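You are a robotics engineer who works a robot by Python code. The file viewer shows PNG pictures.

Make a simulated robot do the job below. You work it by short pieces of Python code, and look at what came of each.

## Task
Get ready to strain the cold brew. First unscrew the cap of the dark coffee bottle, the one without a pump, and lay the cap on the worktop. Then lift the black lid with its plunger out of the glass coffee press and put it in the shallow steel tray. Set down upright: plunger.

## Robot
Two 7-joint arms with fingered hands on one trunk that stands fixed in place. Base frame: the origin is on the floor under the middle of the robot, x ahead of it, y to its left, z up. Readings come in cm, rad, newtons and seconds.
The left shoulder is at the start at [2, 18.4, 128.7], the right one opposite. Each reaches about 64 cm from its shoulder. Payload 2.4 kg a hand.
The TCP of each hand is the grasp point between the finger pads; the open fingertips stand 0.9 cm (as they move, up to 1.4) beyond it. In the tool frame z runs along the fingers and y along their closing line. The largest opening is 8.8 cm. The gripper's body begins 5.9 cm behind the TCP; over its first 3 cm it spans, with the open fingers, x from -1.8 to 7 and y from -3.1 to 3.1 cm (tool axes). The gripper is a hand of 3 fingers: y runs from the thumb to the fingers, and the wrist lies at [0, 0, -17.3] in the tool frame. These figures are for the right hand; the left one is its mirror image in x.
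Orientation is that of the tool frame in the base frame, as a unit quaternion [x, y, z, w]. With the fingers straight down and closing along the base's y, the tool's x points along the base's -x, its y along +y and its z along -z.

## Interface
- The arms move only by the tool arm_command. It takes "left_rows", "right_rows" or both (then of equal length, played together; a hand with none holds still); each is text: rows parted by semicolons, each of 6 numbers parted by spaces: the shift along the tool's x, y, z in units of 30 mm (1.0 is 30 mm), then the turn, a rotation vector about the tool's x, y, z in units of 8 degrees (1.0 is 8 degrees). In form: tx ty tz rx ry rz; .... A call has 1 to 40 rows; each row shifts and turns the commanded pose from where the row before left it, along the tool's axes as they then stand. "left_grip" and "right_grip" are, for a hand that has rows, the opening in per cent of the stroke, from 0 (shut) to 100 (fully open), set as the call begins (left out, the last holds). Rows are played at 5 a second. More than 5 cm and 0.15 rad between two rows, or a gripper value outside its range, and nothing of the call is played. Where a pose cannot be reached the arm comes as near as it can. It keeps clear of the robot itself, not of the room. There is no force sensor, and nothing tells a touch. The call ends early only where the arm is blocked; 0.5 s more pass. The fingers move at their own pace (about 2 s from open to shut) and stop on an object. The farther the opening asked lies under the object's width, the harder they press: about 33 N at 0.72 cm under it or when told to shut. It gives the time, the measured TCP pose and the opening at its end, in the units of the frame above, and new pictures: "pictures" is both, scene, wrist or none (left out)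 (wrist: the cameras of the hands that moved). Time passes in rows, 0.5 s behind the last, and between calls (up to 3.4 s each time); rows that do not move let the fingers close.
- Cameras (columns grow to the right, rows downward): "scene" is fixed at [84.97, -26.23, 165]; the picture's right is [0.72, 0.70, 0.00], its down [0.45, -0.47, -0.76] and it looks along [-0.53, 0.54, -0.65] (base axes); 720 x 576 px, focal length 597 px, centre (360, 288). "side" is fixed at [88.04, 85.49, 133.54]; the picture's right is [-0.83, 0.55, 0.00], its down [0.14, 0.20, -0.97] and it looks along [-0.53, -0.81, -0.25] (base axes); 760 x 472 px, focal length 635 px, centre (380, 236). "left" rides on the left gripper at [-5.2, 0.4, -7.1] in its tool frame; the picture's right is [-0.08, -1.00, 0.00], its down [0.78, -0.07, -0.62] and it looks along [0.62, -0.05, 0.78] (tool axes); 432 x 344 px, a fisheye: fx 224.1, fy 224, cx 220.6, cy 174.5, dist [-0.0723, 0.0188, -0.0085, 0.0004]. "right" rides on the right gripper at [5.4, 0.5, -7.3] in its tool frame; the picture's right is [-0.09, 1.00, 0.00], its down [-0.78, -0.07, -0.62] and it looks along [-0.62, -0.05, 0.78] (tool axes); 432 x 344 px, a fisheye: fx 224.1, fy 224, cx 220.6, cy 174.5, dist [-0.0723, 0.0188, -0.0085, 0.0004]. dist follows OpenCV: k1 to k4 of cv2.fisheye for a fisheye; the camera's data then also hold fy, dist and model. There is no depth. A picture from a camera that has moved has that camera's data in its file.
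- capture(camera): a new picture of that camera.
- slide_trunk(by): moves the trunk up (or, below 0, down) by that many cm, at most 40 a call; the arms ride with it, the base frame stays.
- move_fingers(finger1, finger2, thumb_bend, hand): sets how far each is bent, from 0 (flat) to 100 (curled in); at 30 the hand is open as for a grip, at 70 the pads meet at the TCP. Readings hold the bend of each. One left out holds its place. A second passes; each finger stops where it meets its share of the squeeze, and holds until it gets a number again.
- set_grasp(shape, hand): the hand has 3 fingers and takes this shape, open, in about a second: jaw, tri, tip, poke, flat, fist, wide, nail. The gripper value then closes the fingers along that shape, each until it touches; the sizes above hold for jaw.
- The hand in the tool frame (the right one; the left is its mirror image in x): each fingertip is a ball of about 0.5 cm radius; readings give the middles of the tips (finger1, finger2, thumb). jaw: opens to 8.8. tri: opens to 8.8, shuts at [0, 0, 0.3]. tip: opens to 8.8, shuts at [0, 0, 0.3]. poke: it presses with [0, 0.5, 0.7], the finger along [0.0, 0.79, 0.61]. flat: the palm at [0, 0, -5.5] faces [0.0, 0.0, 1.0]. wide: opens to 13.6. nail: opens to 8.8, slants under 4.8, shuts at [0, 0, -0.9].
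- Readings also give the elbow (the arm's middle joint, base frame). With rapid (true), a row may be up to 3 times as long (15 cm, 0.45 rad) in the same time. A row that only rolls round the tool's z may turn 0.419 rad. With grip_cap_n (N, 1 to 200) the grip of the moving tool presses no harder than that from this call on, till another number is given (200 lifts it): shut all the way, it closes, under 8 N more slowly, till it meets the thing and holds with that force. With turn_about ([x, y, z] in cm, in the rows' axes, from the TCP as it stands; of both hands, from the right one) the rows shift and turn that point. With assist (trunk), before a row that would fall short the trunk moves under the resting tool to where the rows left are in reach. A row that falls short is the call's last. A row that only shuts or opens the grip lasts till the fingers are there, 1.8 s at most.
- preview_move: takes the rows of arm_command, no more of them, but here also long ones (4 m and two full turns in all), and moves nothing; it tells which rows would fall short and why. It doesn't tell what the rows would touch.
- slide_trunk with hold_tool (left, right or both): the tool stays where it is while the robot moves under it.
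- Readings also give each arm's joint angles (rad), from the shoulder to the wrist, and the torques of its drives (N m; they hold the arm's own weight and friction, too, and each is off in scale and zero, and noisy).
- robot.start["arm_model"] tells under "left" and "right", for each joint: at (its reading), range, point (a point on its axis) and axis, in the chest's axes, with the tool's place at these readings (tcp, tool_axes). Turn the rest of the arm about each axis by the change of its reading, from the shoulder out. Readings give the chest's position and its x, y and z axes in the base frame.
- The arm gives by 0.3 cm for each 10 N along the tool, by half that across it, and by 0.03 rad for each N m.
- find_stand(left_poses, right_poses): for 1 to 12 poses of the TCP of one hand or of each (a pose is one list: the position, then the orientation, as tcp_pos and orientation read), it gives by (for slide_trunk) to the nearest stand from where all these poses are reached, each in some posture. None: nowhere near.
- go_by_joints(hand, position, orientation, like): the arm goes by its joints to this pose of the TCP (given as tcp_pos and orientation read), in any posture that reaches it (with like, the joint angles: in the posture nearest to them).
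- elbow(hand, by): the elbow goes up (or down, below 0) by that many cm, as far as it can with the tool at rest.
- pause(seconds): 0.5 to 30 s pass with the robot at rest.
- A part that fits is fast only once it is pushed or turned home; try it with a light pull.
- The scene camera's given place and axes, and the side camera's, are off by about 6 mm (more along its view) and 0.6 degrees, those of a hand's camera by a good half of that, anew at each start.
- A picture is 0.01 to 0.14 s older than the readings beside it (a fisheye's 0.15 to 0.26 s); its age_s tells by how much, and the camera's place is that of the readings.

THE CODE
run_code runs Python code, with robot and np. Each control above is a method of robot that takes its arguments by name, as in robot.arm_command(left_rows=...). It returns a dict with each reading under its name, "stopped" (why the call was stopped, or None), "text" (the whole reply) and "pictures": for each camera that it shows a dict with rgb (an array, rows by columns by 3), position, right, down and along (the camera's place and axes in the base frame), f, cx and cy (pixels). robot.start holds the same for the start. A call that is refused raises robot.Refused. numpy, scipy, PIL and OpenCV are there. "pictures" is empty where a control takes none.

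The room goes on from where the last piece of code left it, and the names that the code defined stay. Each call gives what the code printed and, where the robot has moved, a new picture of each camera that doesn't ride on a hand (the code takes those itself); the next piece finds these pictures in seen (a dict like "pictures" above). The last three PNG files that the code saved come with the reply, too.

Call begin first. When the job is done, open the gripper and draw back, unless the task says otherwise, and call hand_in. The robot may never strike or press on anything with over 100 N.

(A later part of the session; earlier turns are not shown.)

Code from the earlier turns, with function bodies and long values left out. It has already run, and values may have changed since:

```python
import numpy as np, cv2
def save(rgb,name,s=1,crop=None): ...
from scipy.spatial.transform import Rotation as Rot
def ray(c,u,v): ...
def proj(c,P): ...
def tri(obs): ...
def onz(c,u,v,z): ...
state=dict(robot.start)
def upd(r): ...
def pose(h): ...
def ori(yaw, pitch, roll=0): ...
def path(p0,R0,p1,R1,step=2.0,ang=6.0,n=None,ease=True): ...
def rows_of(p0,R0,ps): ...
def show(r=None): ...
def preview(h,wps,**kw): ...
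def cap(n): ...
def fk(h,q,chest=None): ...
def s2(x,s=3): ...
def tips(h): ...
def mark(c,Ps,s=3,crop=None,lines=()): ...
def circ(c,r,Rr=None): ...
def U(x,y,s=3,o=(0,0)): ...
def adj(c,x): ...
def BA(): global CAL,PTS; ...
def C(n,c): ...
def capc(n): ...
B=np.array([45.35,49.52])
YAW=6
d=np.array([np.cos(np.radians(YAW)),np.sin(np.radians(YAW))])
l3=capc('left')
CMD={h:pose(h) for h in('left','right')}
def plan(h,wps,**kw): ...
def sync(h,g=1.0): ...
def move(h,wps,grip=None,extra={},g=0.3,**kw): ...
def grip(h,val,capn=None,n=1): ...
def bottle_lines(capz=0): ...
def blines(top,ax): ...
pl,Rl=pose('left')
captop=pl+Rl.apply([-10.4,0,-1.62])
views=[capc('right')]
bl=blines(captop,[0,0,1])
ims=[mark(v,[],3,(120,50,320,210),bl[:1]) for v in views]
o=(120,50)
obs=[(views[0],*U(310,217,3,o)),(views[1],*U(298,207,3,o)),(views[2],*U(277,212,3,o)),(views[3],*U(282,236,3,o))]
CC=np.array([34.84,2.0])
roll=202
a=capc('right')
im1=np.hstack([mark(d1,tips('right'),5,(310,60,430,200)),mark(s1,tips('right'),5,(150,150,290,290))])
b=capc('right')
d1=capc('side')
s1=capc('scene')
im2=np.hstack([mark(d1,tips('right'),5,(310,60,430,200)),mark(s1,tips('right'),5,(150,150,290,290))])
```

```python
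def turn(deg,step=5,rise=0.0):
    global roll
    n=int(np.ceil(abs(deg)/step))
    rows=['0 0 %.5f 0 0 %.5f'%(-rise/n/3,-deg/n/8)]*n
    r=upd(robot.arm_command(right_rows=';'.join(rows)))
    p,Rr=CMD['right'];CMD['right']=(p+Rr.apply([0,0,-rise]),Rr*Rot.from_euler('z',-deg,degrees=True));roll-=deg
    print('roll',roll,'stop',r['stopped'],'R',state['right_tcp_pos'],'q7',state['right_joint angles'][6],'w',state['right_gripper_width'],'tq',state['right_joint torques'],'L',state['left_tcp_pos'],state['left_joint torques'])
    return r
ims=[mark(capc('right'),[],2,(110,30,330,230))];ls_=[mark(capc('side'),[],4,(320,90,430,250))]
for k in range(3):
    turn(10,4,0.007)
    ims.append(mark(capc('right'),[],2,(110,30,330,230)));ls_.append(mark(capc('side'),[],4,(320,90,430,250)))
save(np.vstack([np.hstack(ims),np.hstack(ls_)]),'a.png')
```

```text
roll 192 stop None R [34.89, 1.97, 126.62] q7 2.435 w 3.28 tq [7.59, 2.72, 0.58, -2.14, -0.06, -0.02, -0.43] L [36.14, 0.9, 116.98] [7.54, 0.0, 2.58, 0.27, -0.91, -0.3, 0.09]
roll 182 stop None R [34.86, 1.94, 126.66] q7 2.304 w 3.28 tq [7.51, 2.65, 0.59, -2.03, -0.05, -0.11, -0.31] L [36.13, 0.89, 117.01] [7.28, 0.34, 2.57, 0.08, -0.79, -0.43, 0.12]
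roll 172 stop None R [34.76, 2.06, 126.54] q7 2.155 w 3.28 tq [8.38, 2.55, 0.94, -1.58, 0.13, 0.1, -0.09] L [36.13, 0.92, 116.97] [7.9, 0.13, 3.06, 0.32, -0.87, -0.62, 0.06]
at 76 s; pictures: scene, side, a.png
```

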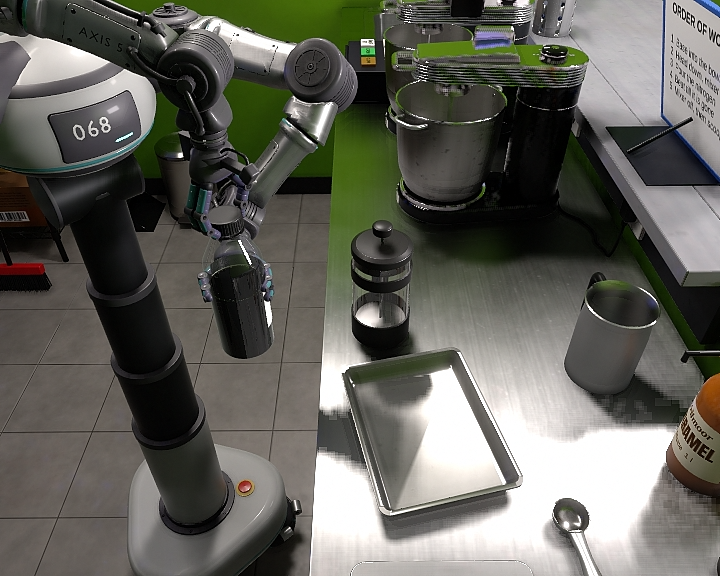

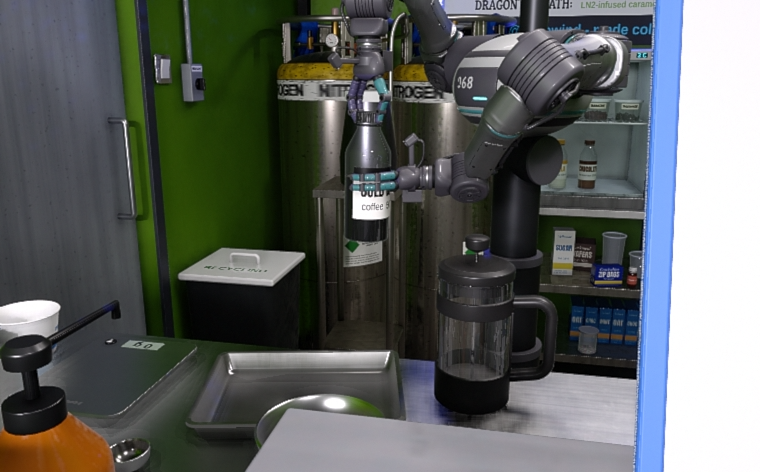

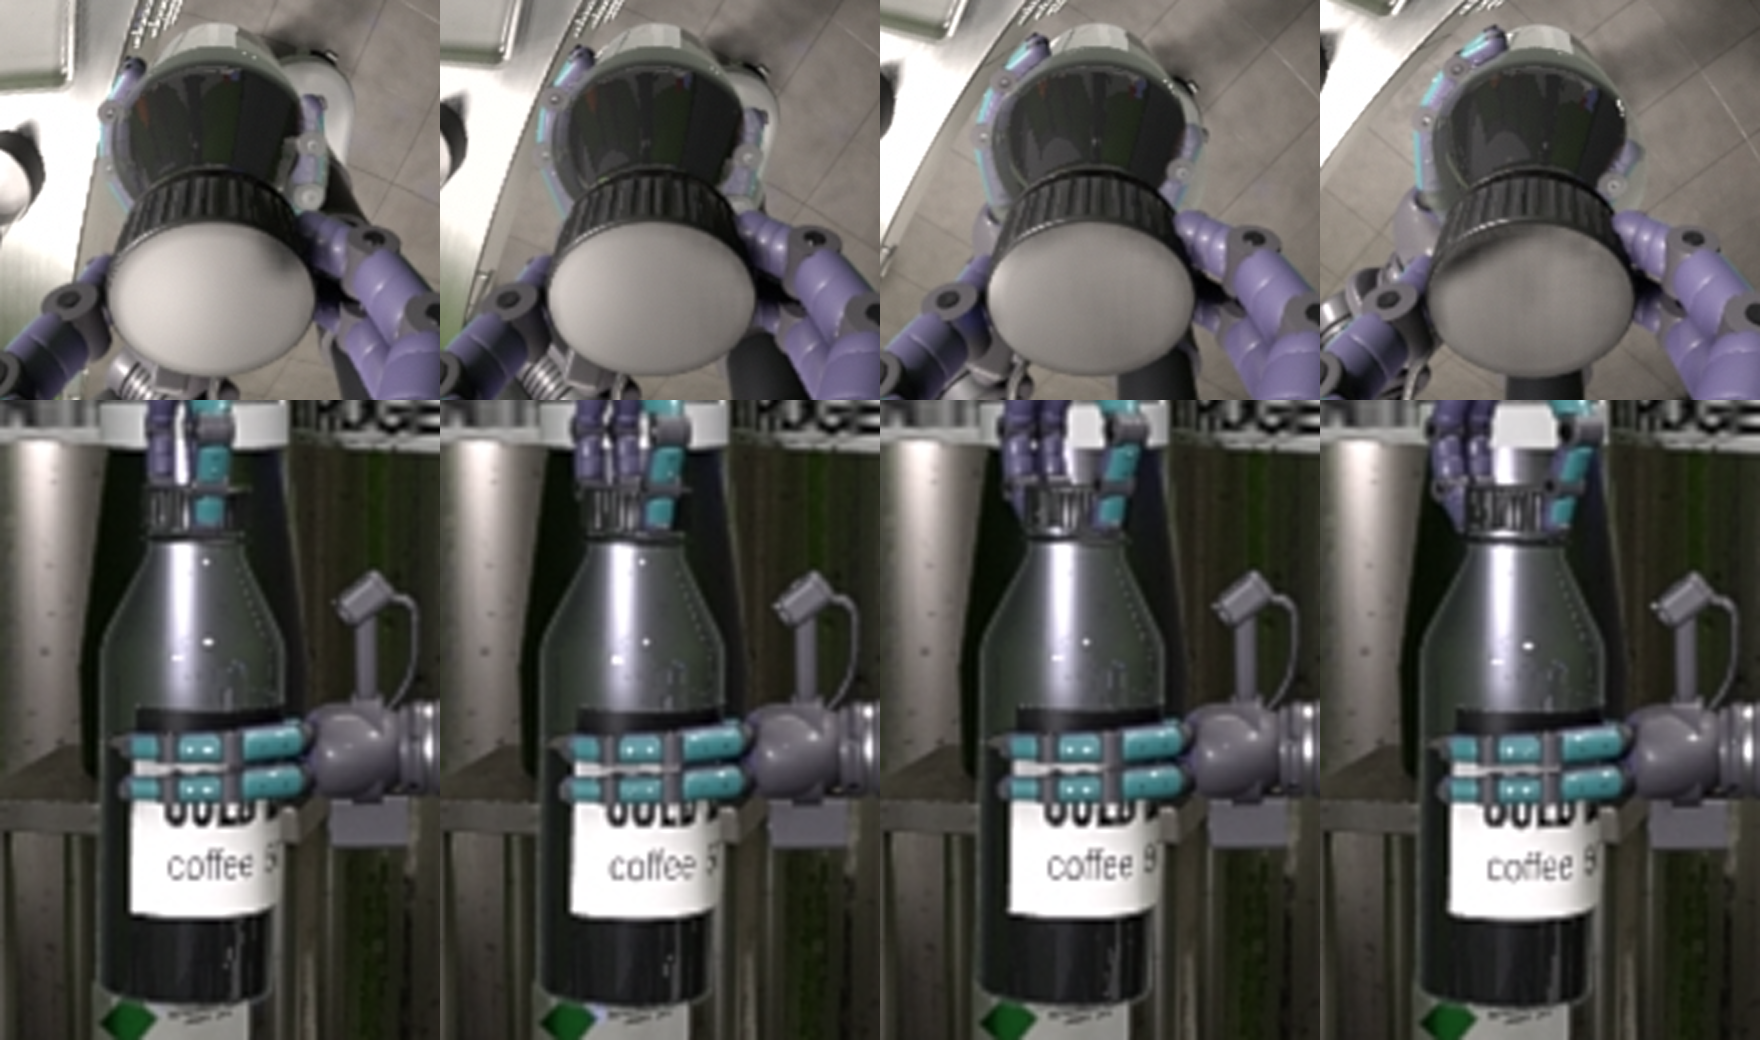

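```python
ims=[];ls_=[]
for k in range(4):
    turn(65,7,0.06)
    ims.append(mark(capc('right'),[],2,(110,30,330,230)));ls_.append(mark(capc('side'),[],4,(320,90,430,250)))
    if state['stopped']:break
save(np.vstack([np.hstack(ims),np.hstack(ls_)]),'a.png');show()
```

```text
roll 107 stop None R [34.88, 1.99, 126.74] q7 1.199 w 3.28 tq [9.28, 2.47, 1.26, -0.97, 0.15, -0.27, -0.11] L [36.09, 0.87, 117.01] [7.63, 0.15, 2.71, -0.34, -0.24, -0.78, 0.15]
roll 42 stop None R [34.82, 2.02, 126.73] q7 0.201 w 3.28 tq [8.37, 1.74, 1.25, -1.33, 0.04, -0.43, -0.1] L [36.07, 0.86, 117.01] [7.22, 0.81, 2.61, -0.29, -0.4, -0.89, 0.19]
roll -23 stop None R [34.88, 1.96, 126.9] q7 -0.845 w 3.33 tq [10.67, 2.88, 1.41, -0.99, -0.02, -0.27, -0.02] L [36.1, 0.88, 117.02] [6.68, 0.38, 2.15, 0.0, -0.33, -0.81, 0.14]
roll -88 stop None R [34.82, 1.94, 126.91] q7 -1.936 w 3.37 tq [10.43, 1.94, 1.74, -0.95, -0.05, 0.0, 0.0] L [36.16, 0.89, 116.97] [6.86, -0.38, 2.63, 0.45, -0.68, -0.71, -0.05]
left [36.16, 0.89, 116.97] [0.227, 0.679, -0.222, 0.662] w 6.32 el [24.41, 26.99, 133.47] q [1.597, 0.429, 0.691, 2.1, 2.402, -1.292, -2.377]
right [34.82, 1.94, 126.91] [-0.696, 0.718, 0.001, 0.0] w 3.37 el [24.12, -17.54, 144.44] q [2.002, 0.073, 1.354, 1.307, -1.108, -1.518, -1.936]
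chest [0.01, -0.08, 134.7] t 85.6 stopped None
at 86 s; pictures: scene, side, a.png
```

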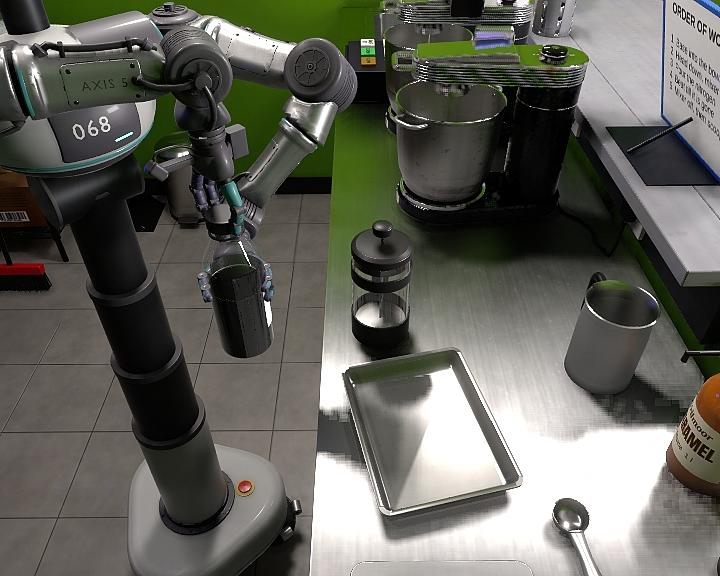

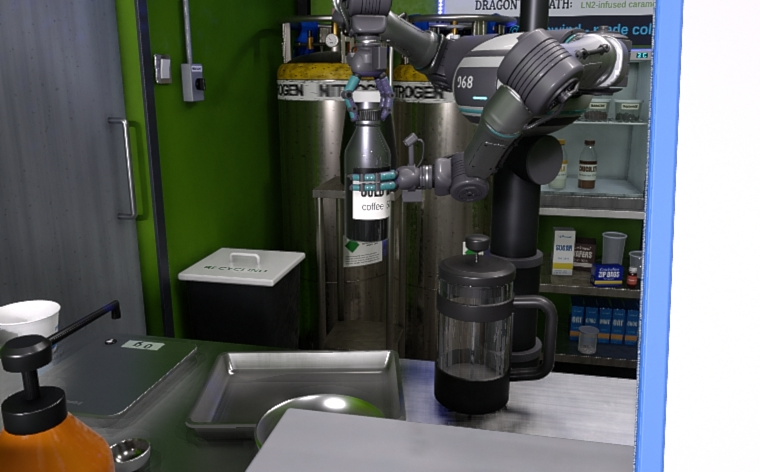

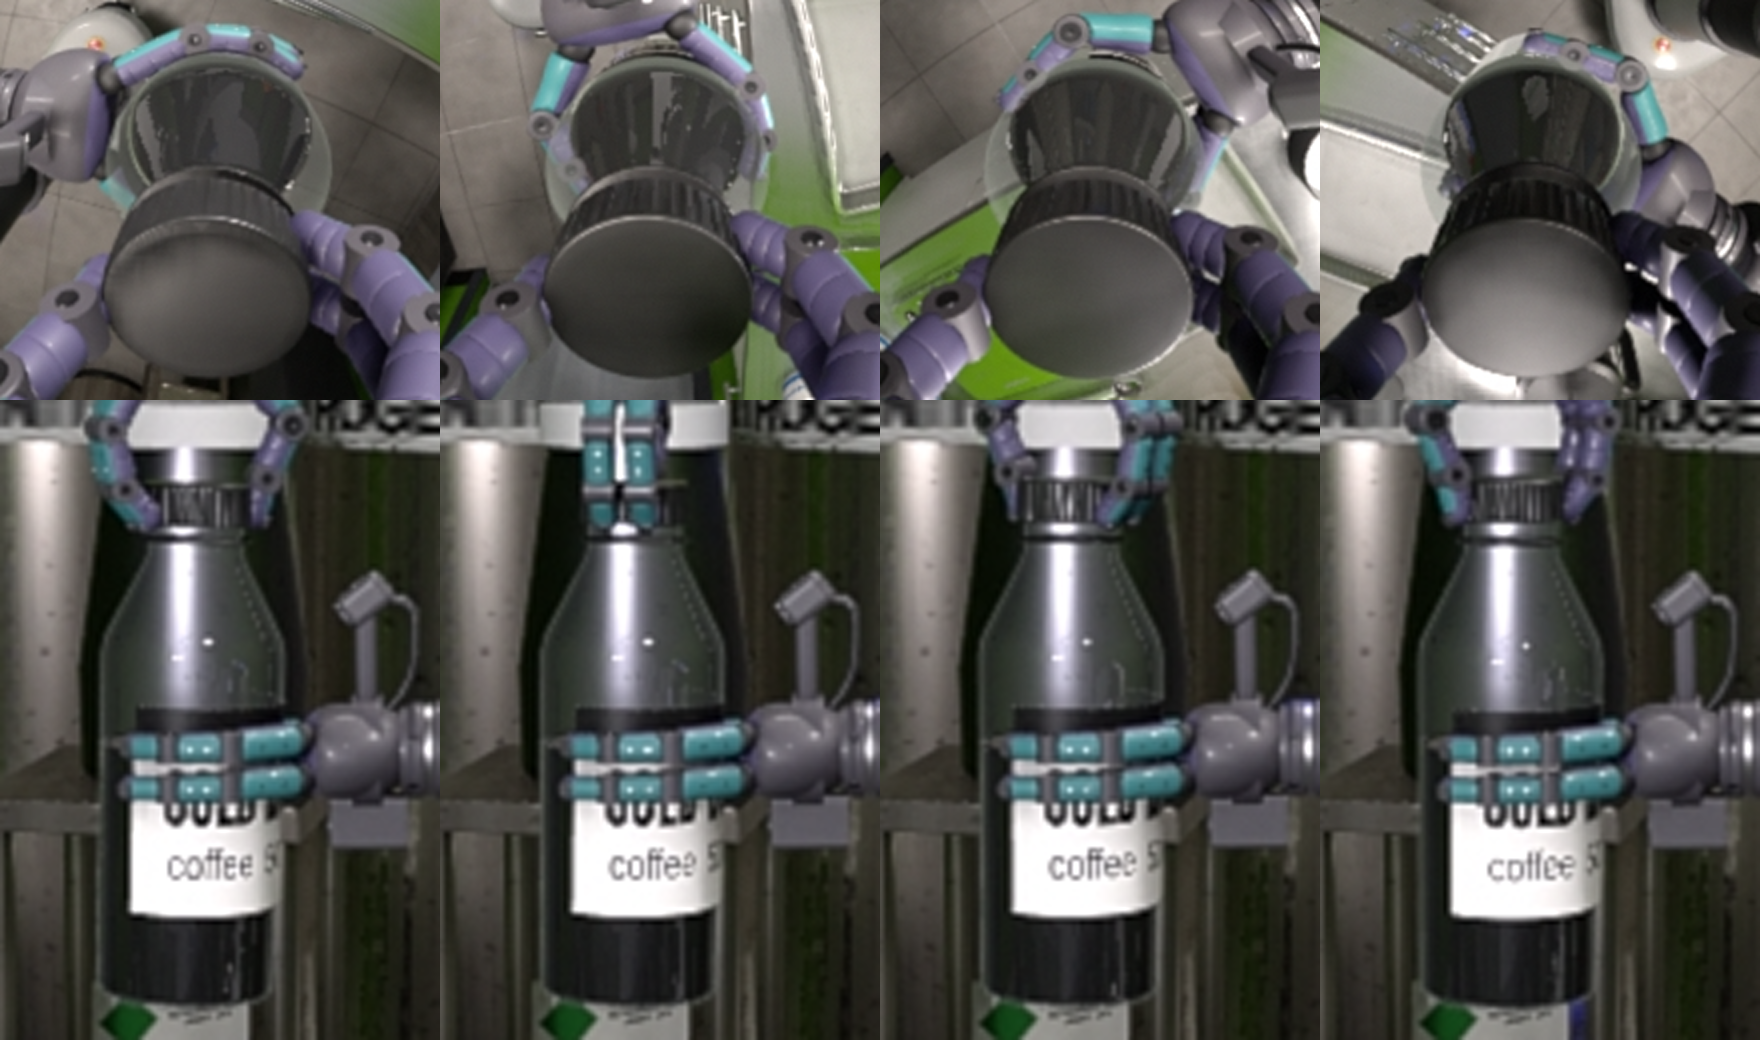

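```python
turn(40,7,0.04)
ims=[mark(capc('side'),[],6,(335,90,405,200))]
for k in range(2):
    p,Rr=CMD['right']
    r=move('right',[(p+[0,0,0.2],Rr)],g=0);print(state['right_tcp_pos'],state['right_joint torques'],state['left_tcp_pos'],state['left_joint torques'])
    ims.append(mark(capc('side'),[],6,(335,90,405,200)))
save(np.hstack(ims),'a.png')
```

```text
roll -128 stop None R [34.68, 1.85, 127.13] q7 -2.602 w 3.32 tq [10.44, 1.5, 1.92, -0.76, -0.04, 0.03, 0.01] L [36.07, 0.89, 116.97] [6.86, -0.56, 2.65, 0.42, -0.61, -0.69, -0.07]
right err [0.   0.01 0.17] [ 0.17 -0.13 -0.37] w 3.32
[34.83, 1.95, 127.27] [10.49, 0.67, 2.04, -1.06, -0.05, 0.08, -0.03] [36.08, 0.9, 116.97] [7.23, 0.12, 2.73, 0.49, -0.71, -0.51, -0.07]
right err [0.06 0.02 0.1 ] [ 0.17 -0.13 -0.37] w 3.32
[34.89, 1.96, 127.4] [10.35, 0.4, 1.91, -1.12, 0.02, 0.02, -0.07] [36.08, 0.91, 116.97] [7.12, -0.07, 2.66, 0.41, -0.72, -0.46, -0.06]
at 88 s; pictures: scene, side, a.png
```

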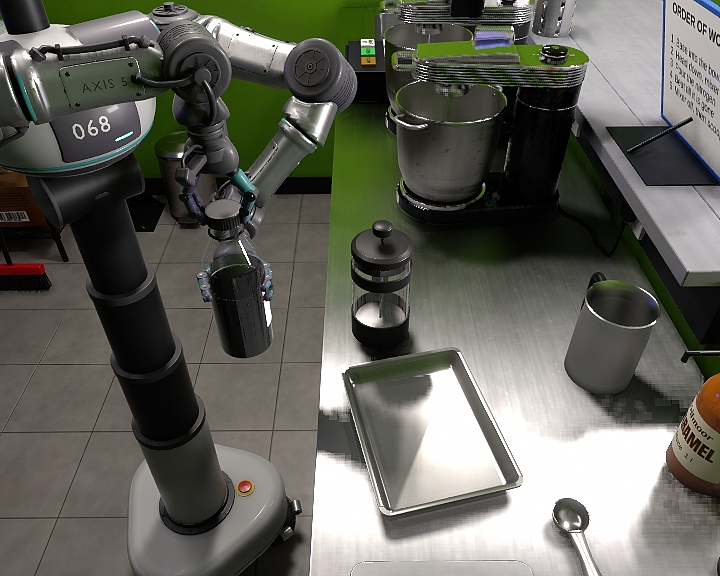

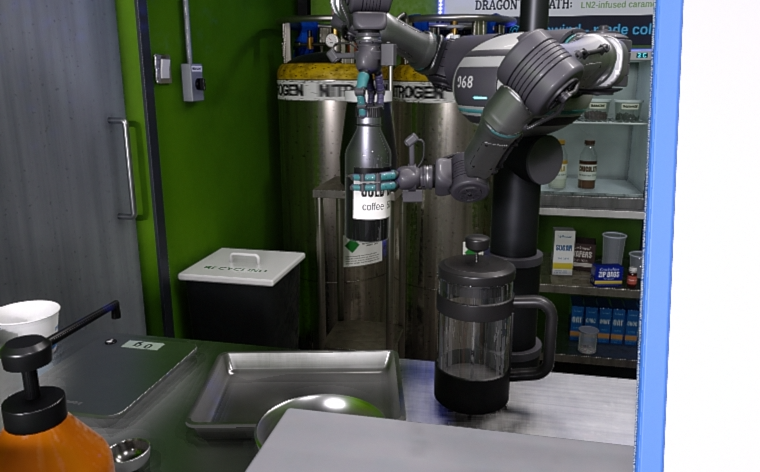

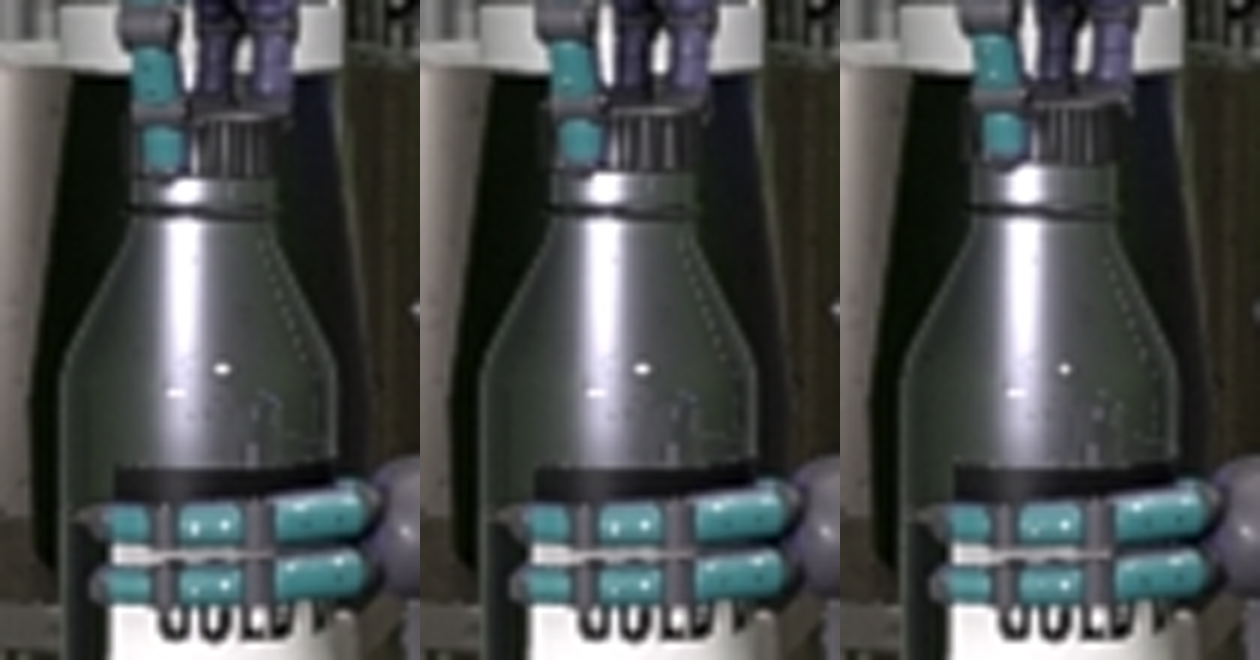

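```python
p,Rr=CMD['right']
r=move('right',[(p+[0,0,4],Rr)],step=0.7,g=0.3)
a=capc('right');d1=capc('side');s1=capc('scene')
save(np.hstack([mark(d1,tips('right'),5,(310,50,430,260)),mark(s1,tips('right'),5,(150,150,290,360))]),'b.png')
save(mark(a,[],2),'a.png')
r=move('right',[([32,-13,133],ori(0,0,-60))],step=1.8,ang=7);show()
```

```text
right err [0.04 0.02 0.01] [ 0.27 -0.18 -0.37] w 3.32
right err [ 0.03 -0.03  0.16] [-0.26 -0.02 -0.25] w 3.33
left [36.08, 0.9, 116.97] [0.226, 0.679, -0.221, 0.662] w 6.32 el [24.41, 26.99, 133.47] q [1.595, 0.429, 0.689, 2.101, 2.4, -1.297, -2.379]
right [32.03, -13.03, 133.16] [-0.498, 0.867, -0.002, -0.001] w 3.33 el [18.89, -30.25, 147.79] q [2.26, 0.628, 1.293, 1.705, -1.014, -1.651, -1.595]
chest [0.01, -0.07, 134.69] t 93.2 stopped None
at 93 s; pictures: scene, side, b.png, a.png
```

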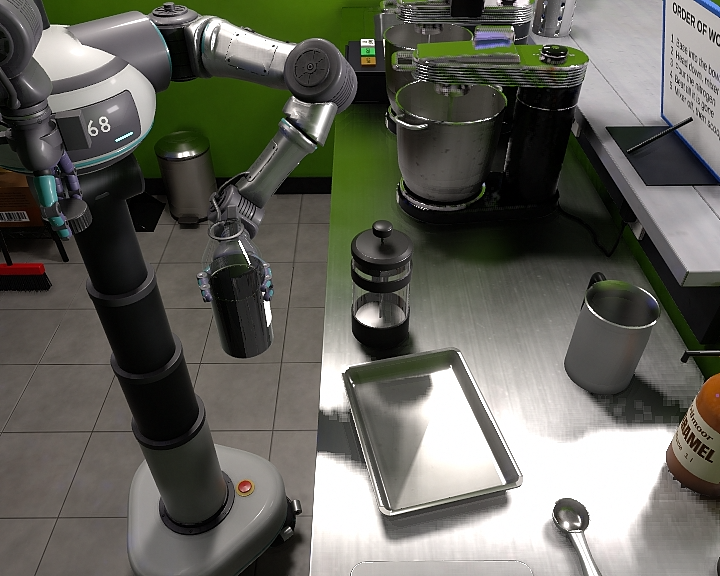

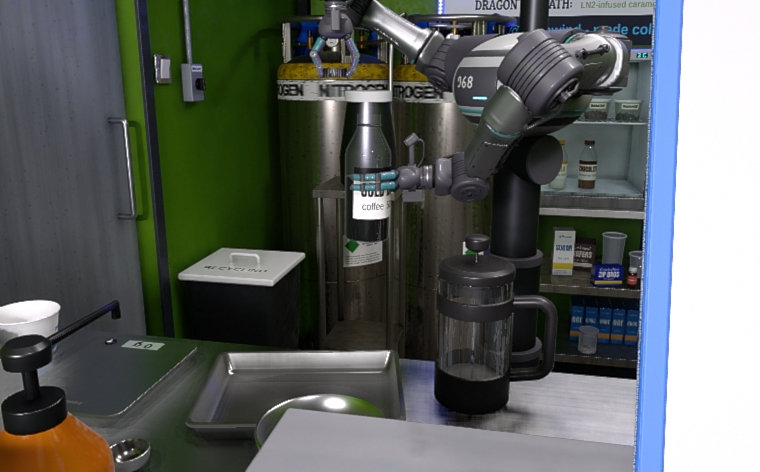

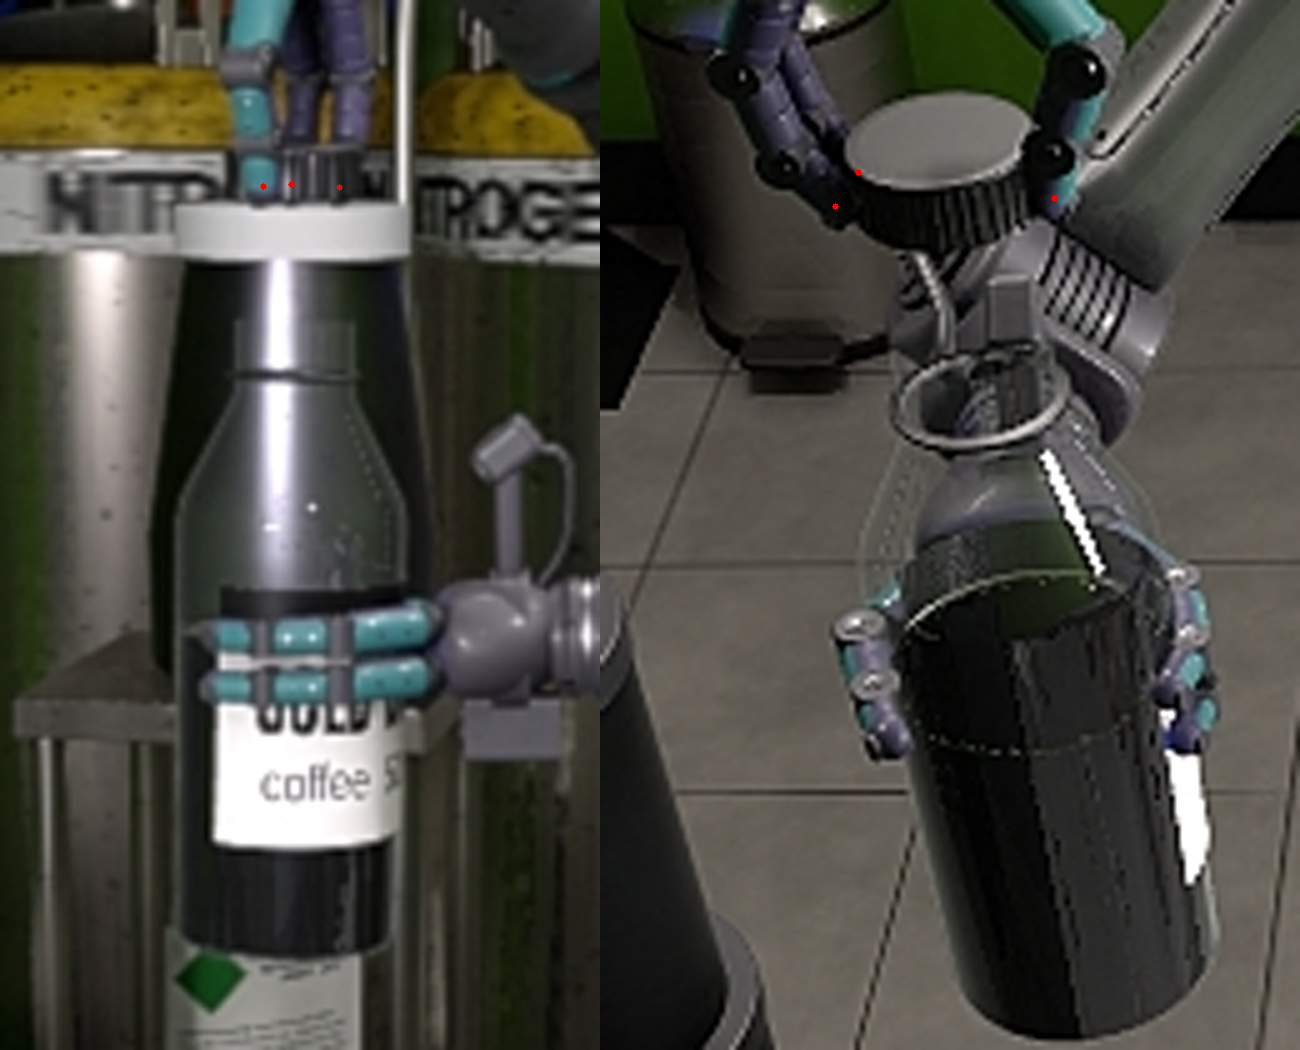

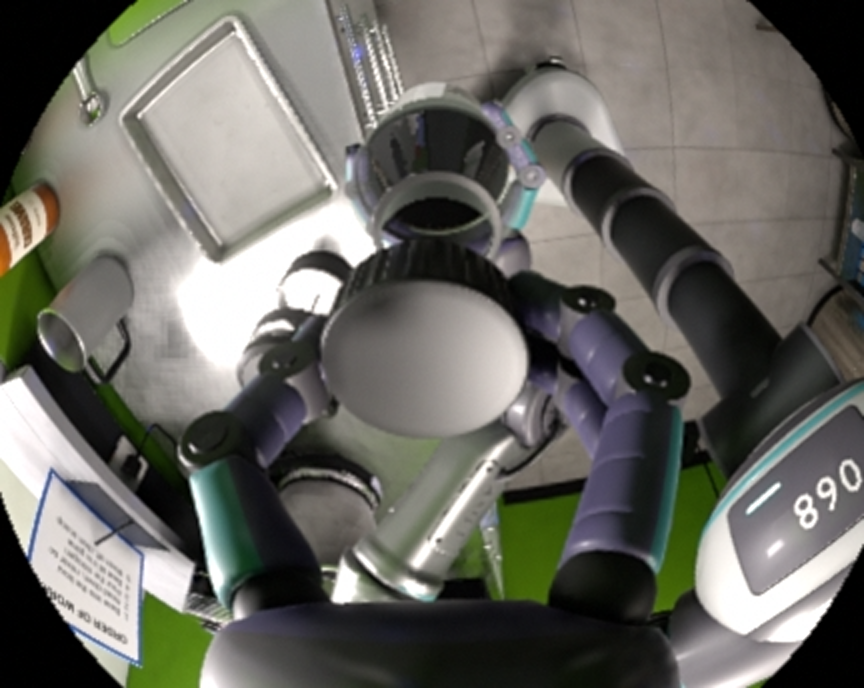

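```python
r=move('left',[([39,7,127.6],ori(-32,88.5))],step=1.3,g=0)
r=move('left',[([45,28,127.6],ori(-8,88.5))],step=1.4,g=0);show()
GB=B+1.4*d
r=move('left',[([*GB,127.6],ori(YAW,88.5))],step=1.4,g=0.3);show()
```

```text
left err [ 0.1  -0.02  0.14] [-0.24  0.09 -0.36] w 6.32
left err [0.04 0.   0.04] [ 0.06 -0.04  0.21] w 6.25
left [45.04, 28.0, 127.64] [0.049, 0.714, -0.047, 0.696] w 6.25 el [11.11, 40.14, 139.11] q [2.264, 1.189, 0.442, 2.005, 2.492, -0.71, -2.307]
right [31.91, -12.93, 133.14] [-0.499, 0.867, -0.002, -0.001] w 3.33 el [18.35, -30.39, 147.27] q [2.264, 0.628, 1.295, 1.703, -1.011, -1.655, -1.595]
chest [0.06, 0.16, 134.61] t 99.8 stopped None
left err [ 0.07 -0.01  0.04] [-0.08 -0.21 -0.32] w 6.24
left [46.81, 49.66, 127.64] [-0.036, 0.714, 0.034, 0.698] w 6.24 el [10.22, 40.84, 137.13] q [2.11, 1.269, 0.496, 1.21, 1.634, -0.445, -1.293]
right [31.9, -12.9, 133.14] [-0.499, 0.867, -0.002, -0.001] w 3.33 el [18.35, -30.39, 147.27] q [2.264, 0.628, 1.295, 1.703, -1.011, -1.656, -1.595]
chest [0.05, 0.19, 134.61] t 103.8 stopped None
at 104 s; pictures: scene, side
```

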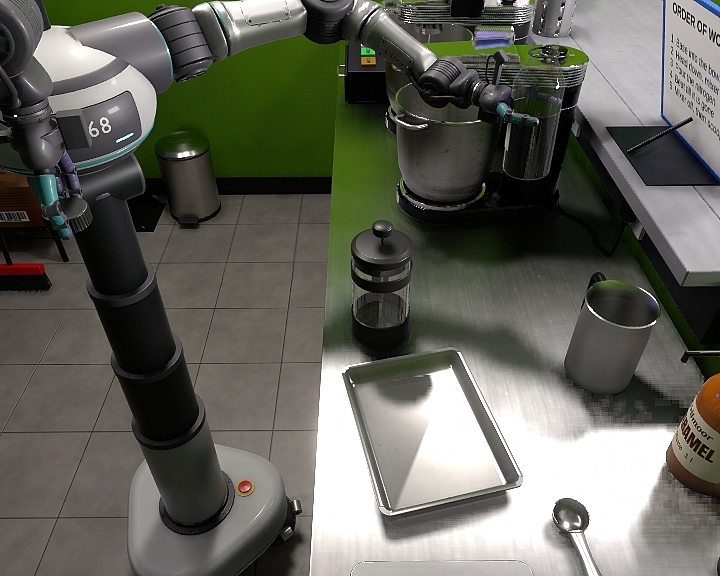

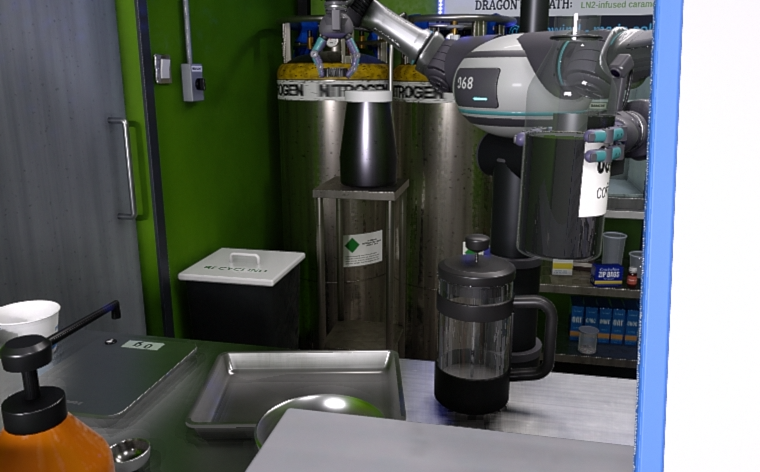

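```python
r=upd(robot.elbow(hand='left',by=4));show()
r=upd(robot.slide_trunk(by=-17));
for h in CMD: CMD[h]=(CMD[h][0]+[0,0,-17],CMD[h][1]); print(h,CMD[h][0]-pose(h)[0])
show()
r=move('left',[([*GB,102.2],ori(YAW,88.5))],step=1.0,g=0.3);show();print(state['left_joint torques'])
bl=blines([*B,111.15+1.5],[0,0,1])
save(np.hstack([mark(capc('side'),[],4,(480,260,640,460),bl),mark(capc('scene'),[],5,(440,160,560,320),bl)]),'b.png')
```

```text
left [46.82, 49.62, 127.61] [-0.036, 0.714, 0.035, 0.698] w 6.24 el [12.91, 38.98, 140.27] q [2.248, 1.038, 0.0, 1.21, 1.911, -0.7, -1.201]
right [31.93, -12.93, 133.11] [-0.499, 0.867, -0.002, -0.001] w 3.33 el [18.85, -30.37, 147.27] q [2.262, 0.628, 1.293, 1.707, -1.011, -1.653, -1.595]
chest [0.13, -0.03, 134.59] t 104.9 stopped None
left [-0.01736854 -0.04556211 -0.088     ]
right [ 0.039 -0.039 -0.142]
left [46.78, 49.71, 110.7] [-0.036, 0.714, 0.034, 0.698] w 6.24 el [13.4, 38.77, 123.47] q [2.239, 1.018, -0.026, 1.203, 1.93, -0.719, -1.187]
right [31.97, -12.97, 116.19] [-0.499, 0.867, -0.002, -0.001] w 3.33 el [18.79, -30.5, 130.11] q [2.243, 0.63, 1.316, 1.705, -1.025, -1.663, -1.587]
chest [0.2, 0.06, 117.73] t 107.6 stopped None
left err [ 0.02 -0.09  0.18] [ 0.  -0.2 -0.4] w 6.24
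left [46.76, 49.58, 102.38] [-0.035, 0.714, 0.034, 0.698] w 6.24 el [15.99, 37.66, 117.4] q [1.74, 0.967, 0.18, 0.993, 2.042, -0.909, -1.171]
right [31.97, -12.99, 116.18] [-0.499, 0.867, -0.002, -0.001] w 3.33 el [18.79, -30.5, 130.11] q [2.243, 0.632, 1.316, 1.705, -1.025, -1.663, -1.587]
chest [0.2, 0.06, 117.72] t 110.1 stopped None
[6.89, -1.73, 1.27, -2.84, 0.29, -0.81, 0.0]
at 110 s; pictures: scene, side, b.png
```

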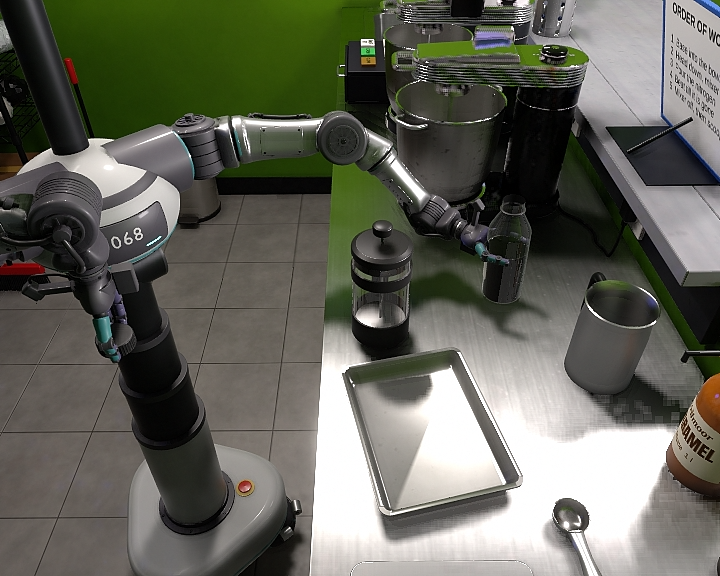

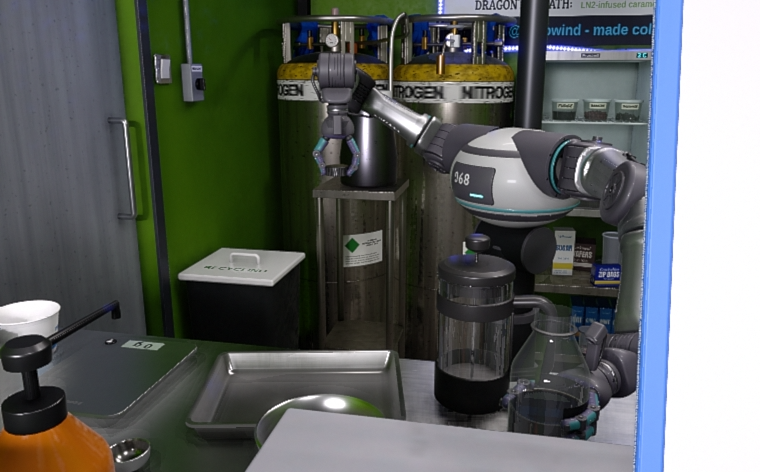

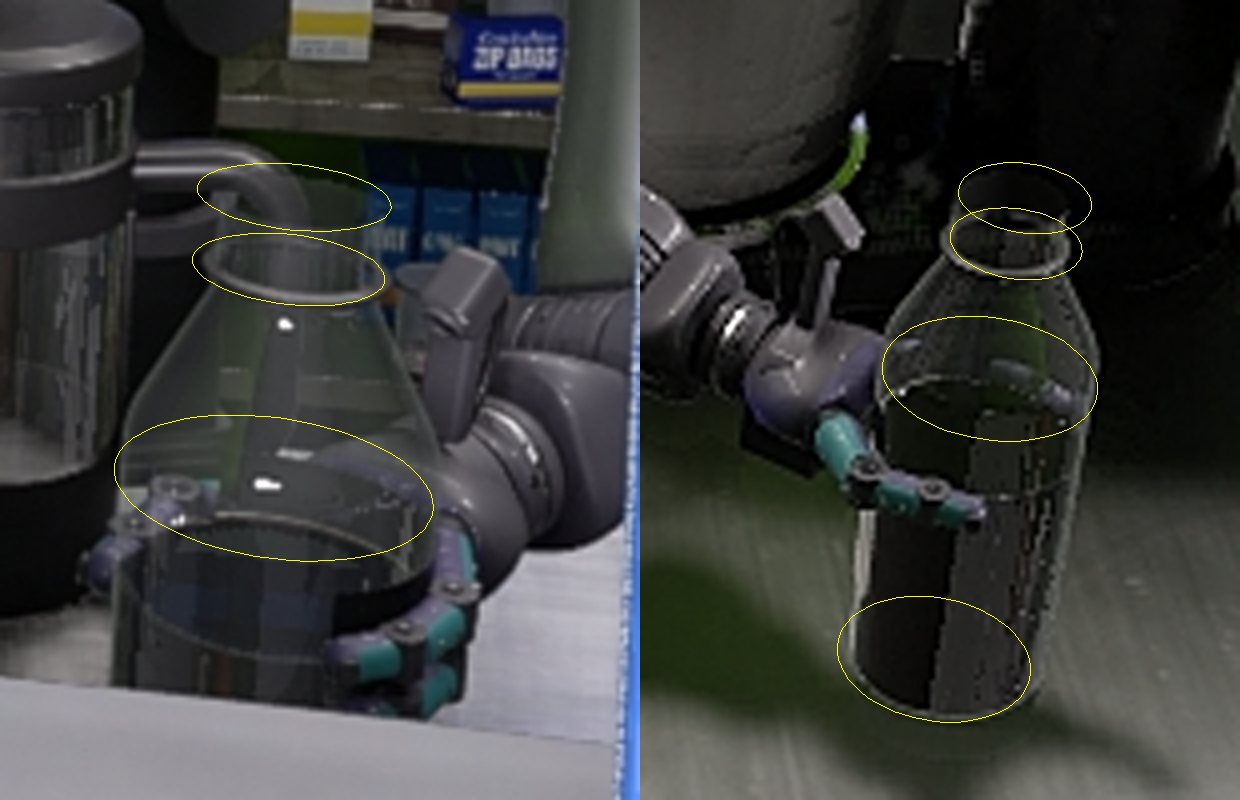

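```python
Rb=ori(YAW,87.3);GB2=GB+0.1*d
for z in (101.3,101.0,100.8,100.65,100.5,100.35):
    r=move('left',[([*GB2,z],Rb)],step=0.4,ang=1,g=0);print(z,state['left_joint torques'])
    if state['left_joint torques'][5]>-0.36: break
bl=blines([*B,111.15],[0,0,1])
save(np.hstack([mark(capc('side'),[],4,(480,260,640,460),bl),mark(capc('scene'),[],5,(440,160,560,320),bl)]),'b.png')
```

```text
left err [-0.02  0.06 -0.04] [-0.01 -0.1   0.16] w 6.24
101.3 [6.79, -1.38, 1.23, -2.91, 0.29, -0.85, -0.02]
left err [-0.01  0.04  0.08] [ 0.07 -0.1   0.08] w 6.24
101.0 [6.62, -1.25, 1.23, -2.78, 0.29, -0.86, -0.04]
left err [-0.04 -0.07  0.01] [ 0.07 -0.1   0.08] w 6.24
100.8 [7.11, -0.39, 1.08, -2.58, 0.28, -0.8, -0.07]
left err [0.12 0.12 0.07] [-0.09 -0.11  0.25] w 6.24
100.65 [4.62, -0.88, 0.24, -1.87, -0.01, -0.13, -0.04]
at 113 s; pictures: scene, side, b.png
```

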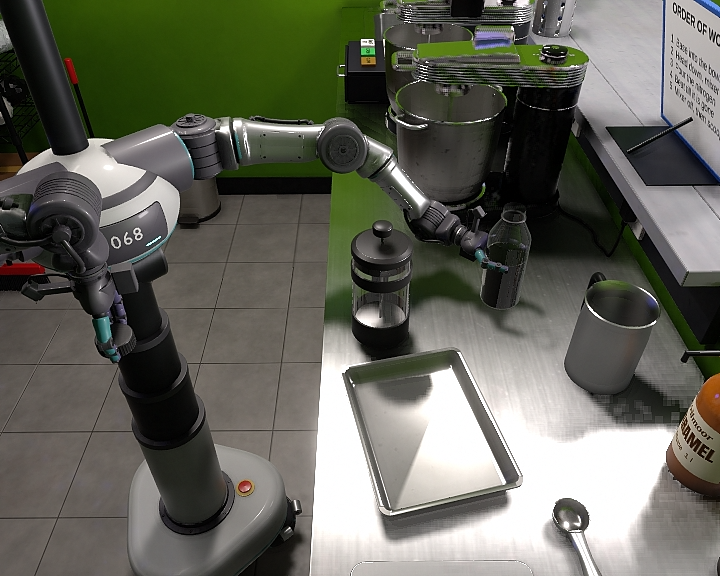

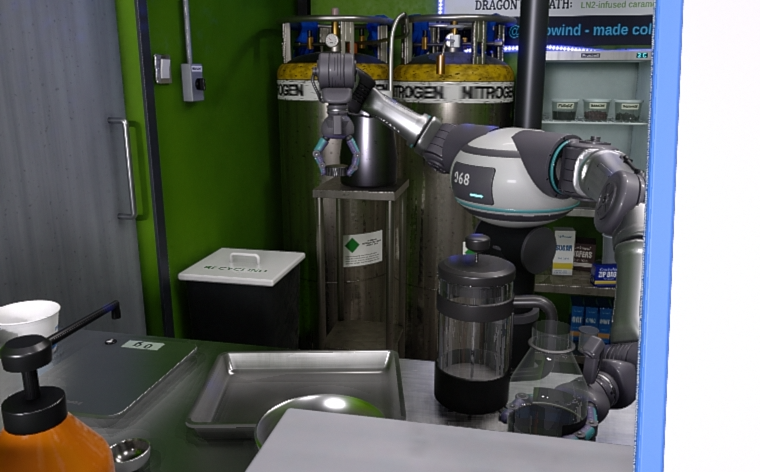

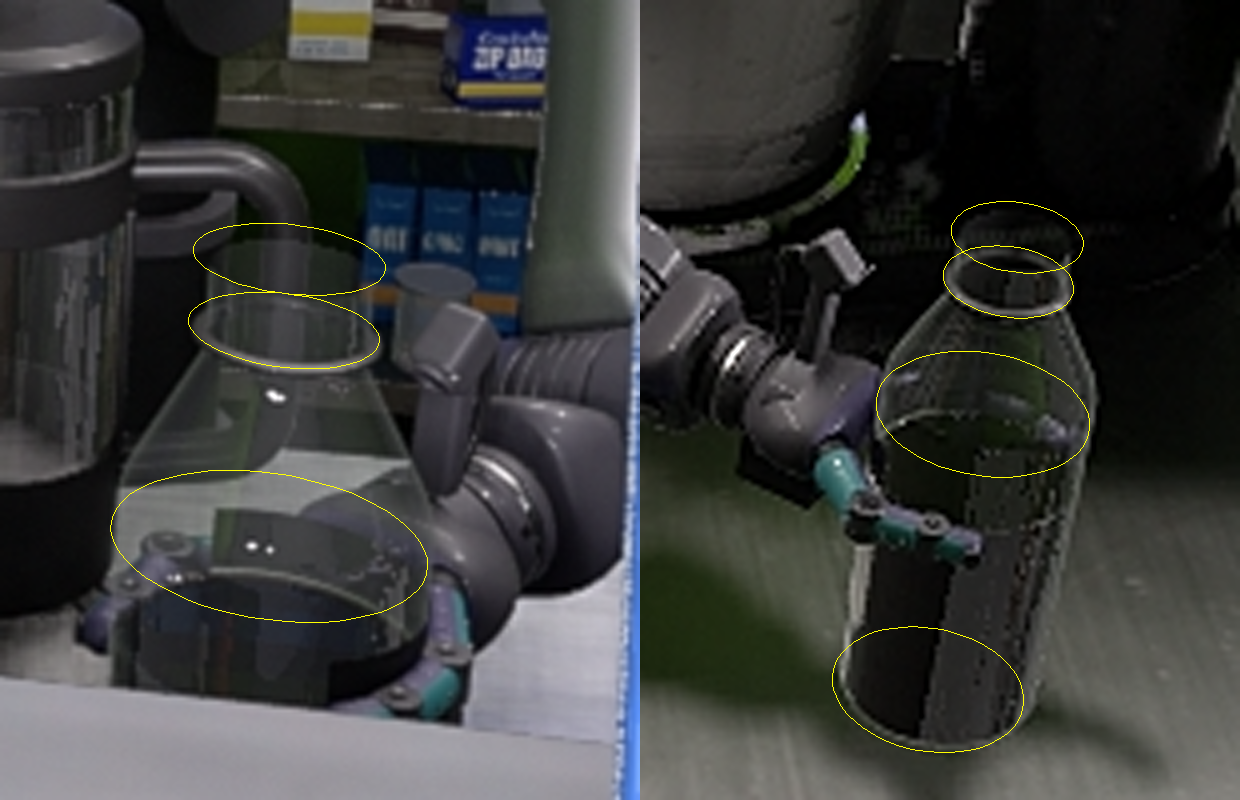

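```python
r=upd(robot.set_grasp(shape='wide',hand='left'));r=upd(robot.pause(seconds=0.8));print(state['left_gripper_width'],state['left_fingertips'])
r=move('left',[([*(B-2.2*d),100.9],Rb)],step=0.8,g=0.3)
a=capc('left')
r=move('left',[([*(B-2.2*d),109],ori(YAW,87))],step=1.5,g=0.3);show()
b=capc('left')
save(np.hstack([mark(l3,[],2,None,bl),mark(b,[],2,None,bl)]),'a.png')
save(np.hstack([mark(capc('side'),[],4,(480,260,640,460),bl),mark(capc('scene'),[],5,(440,160,560,320),bl)]),'b.png')
```

```text
13.54 [[-0.74, 7.18, -1.3], [0.79, 7.38, -1.48], [-0.01, -7.3, -1.47]]
left err [ 0.03  0.05 -0.04] [ 0.07 -0.1   0.24] w 13.59
left err [-0.06  0.11  0.08] [-0.25  0.07  0.25] w 13.59
left [43.1, 49.4, 109.08] [-0.041, 0.725, 0.036, 0.687] w 13.59 el [10.12, 40.19, 123.87] q [2.463, 1.122, -0.194, 1.412, 1.93, -0.731, -1.34]
right [31.84, -12.85, 116.21] [-0.499, 0.867, -0.002, -0.001] w 3.33 el [18.6, -30.66, 130.36] q [2.239, 0.634, 1.314, 1.712, -1.028, -1.658, -1.585]
chest [0.1, 0.01, 117.84] t 118.7 stopped None
at 119 s; pictures: scene, side, a.png, b.png
```

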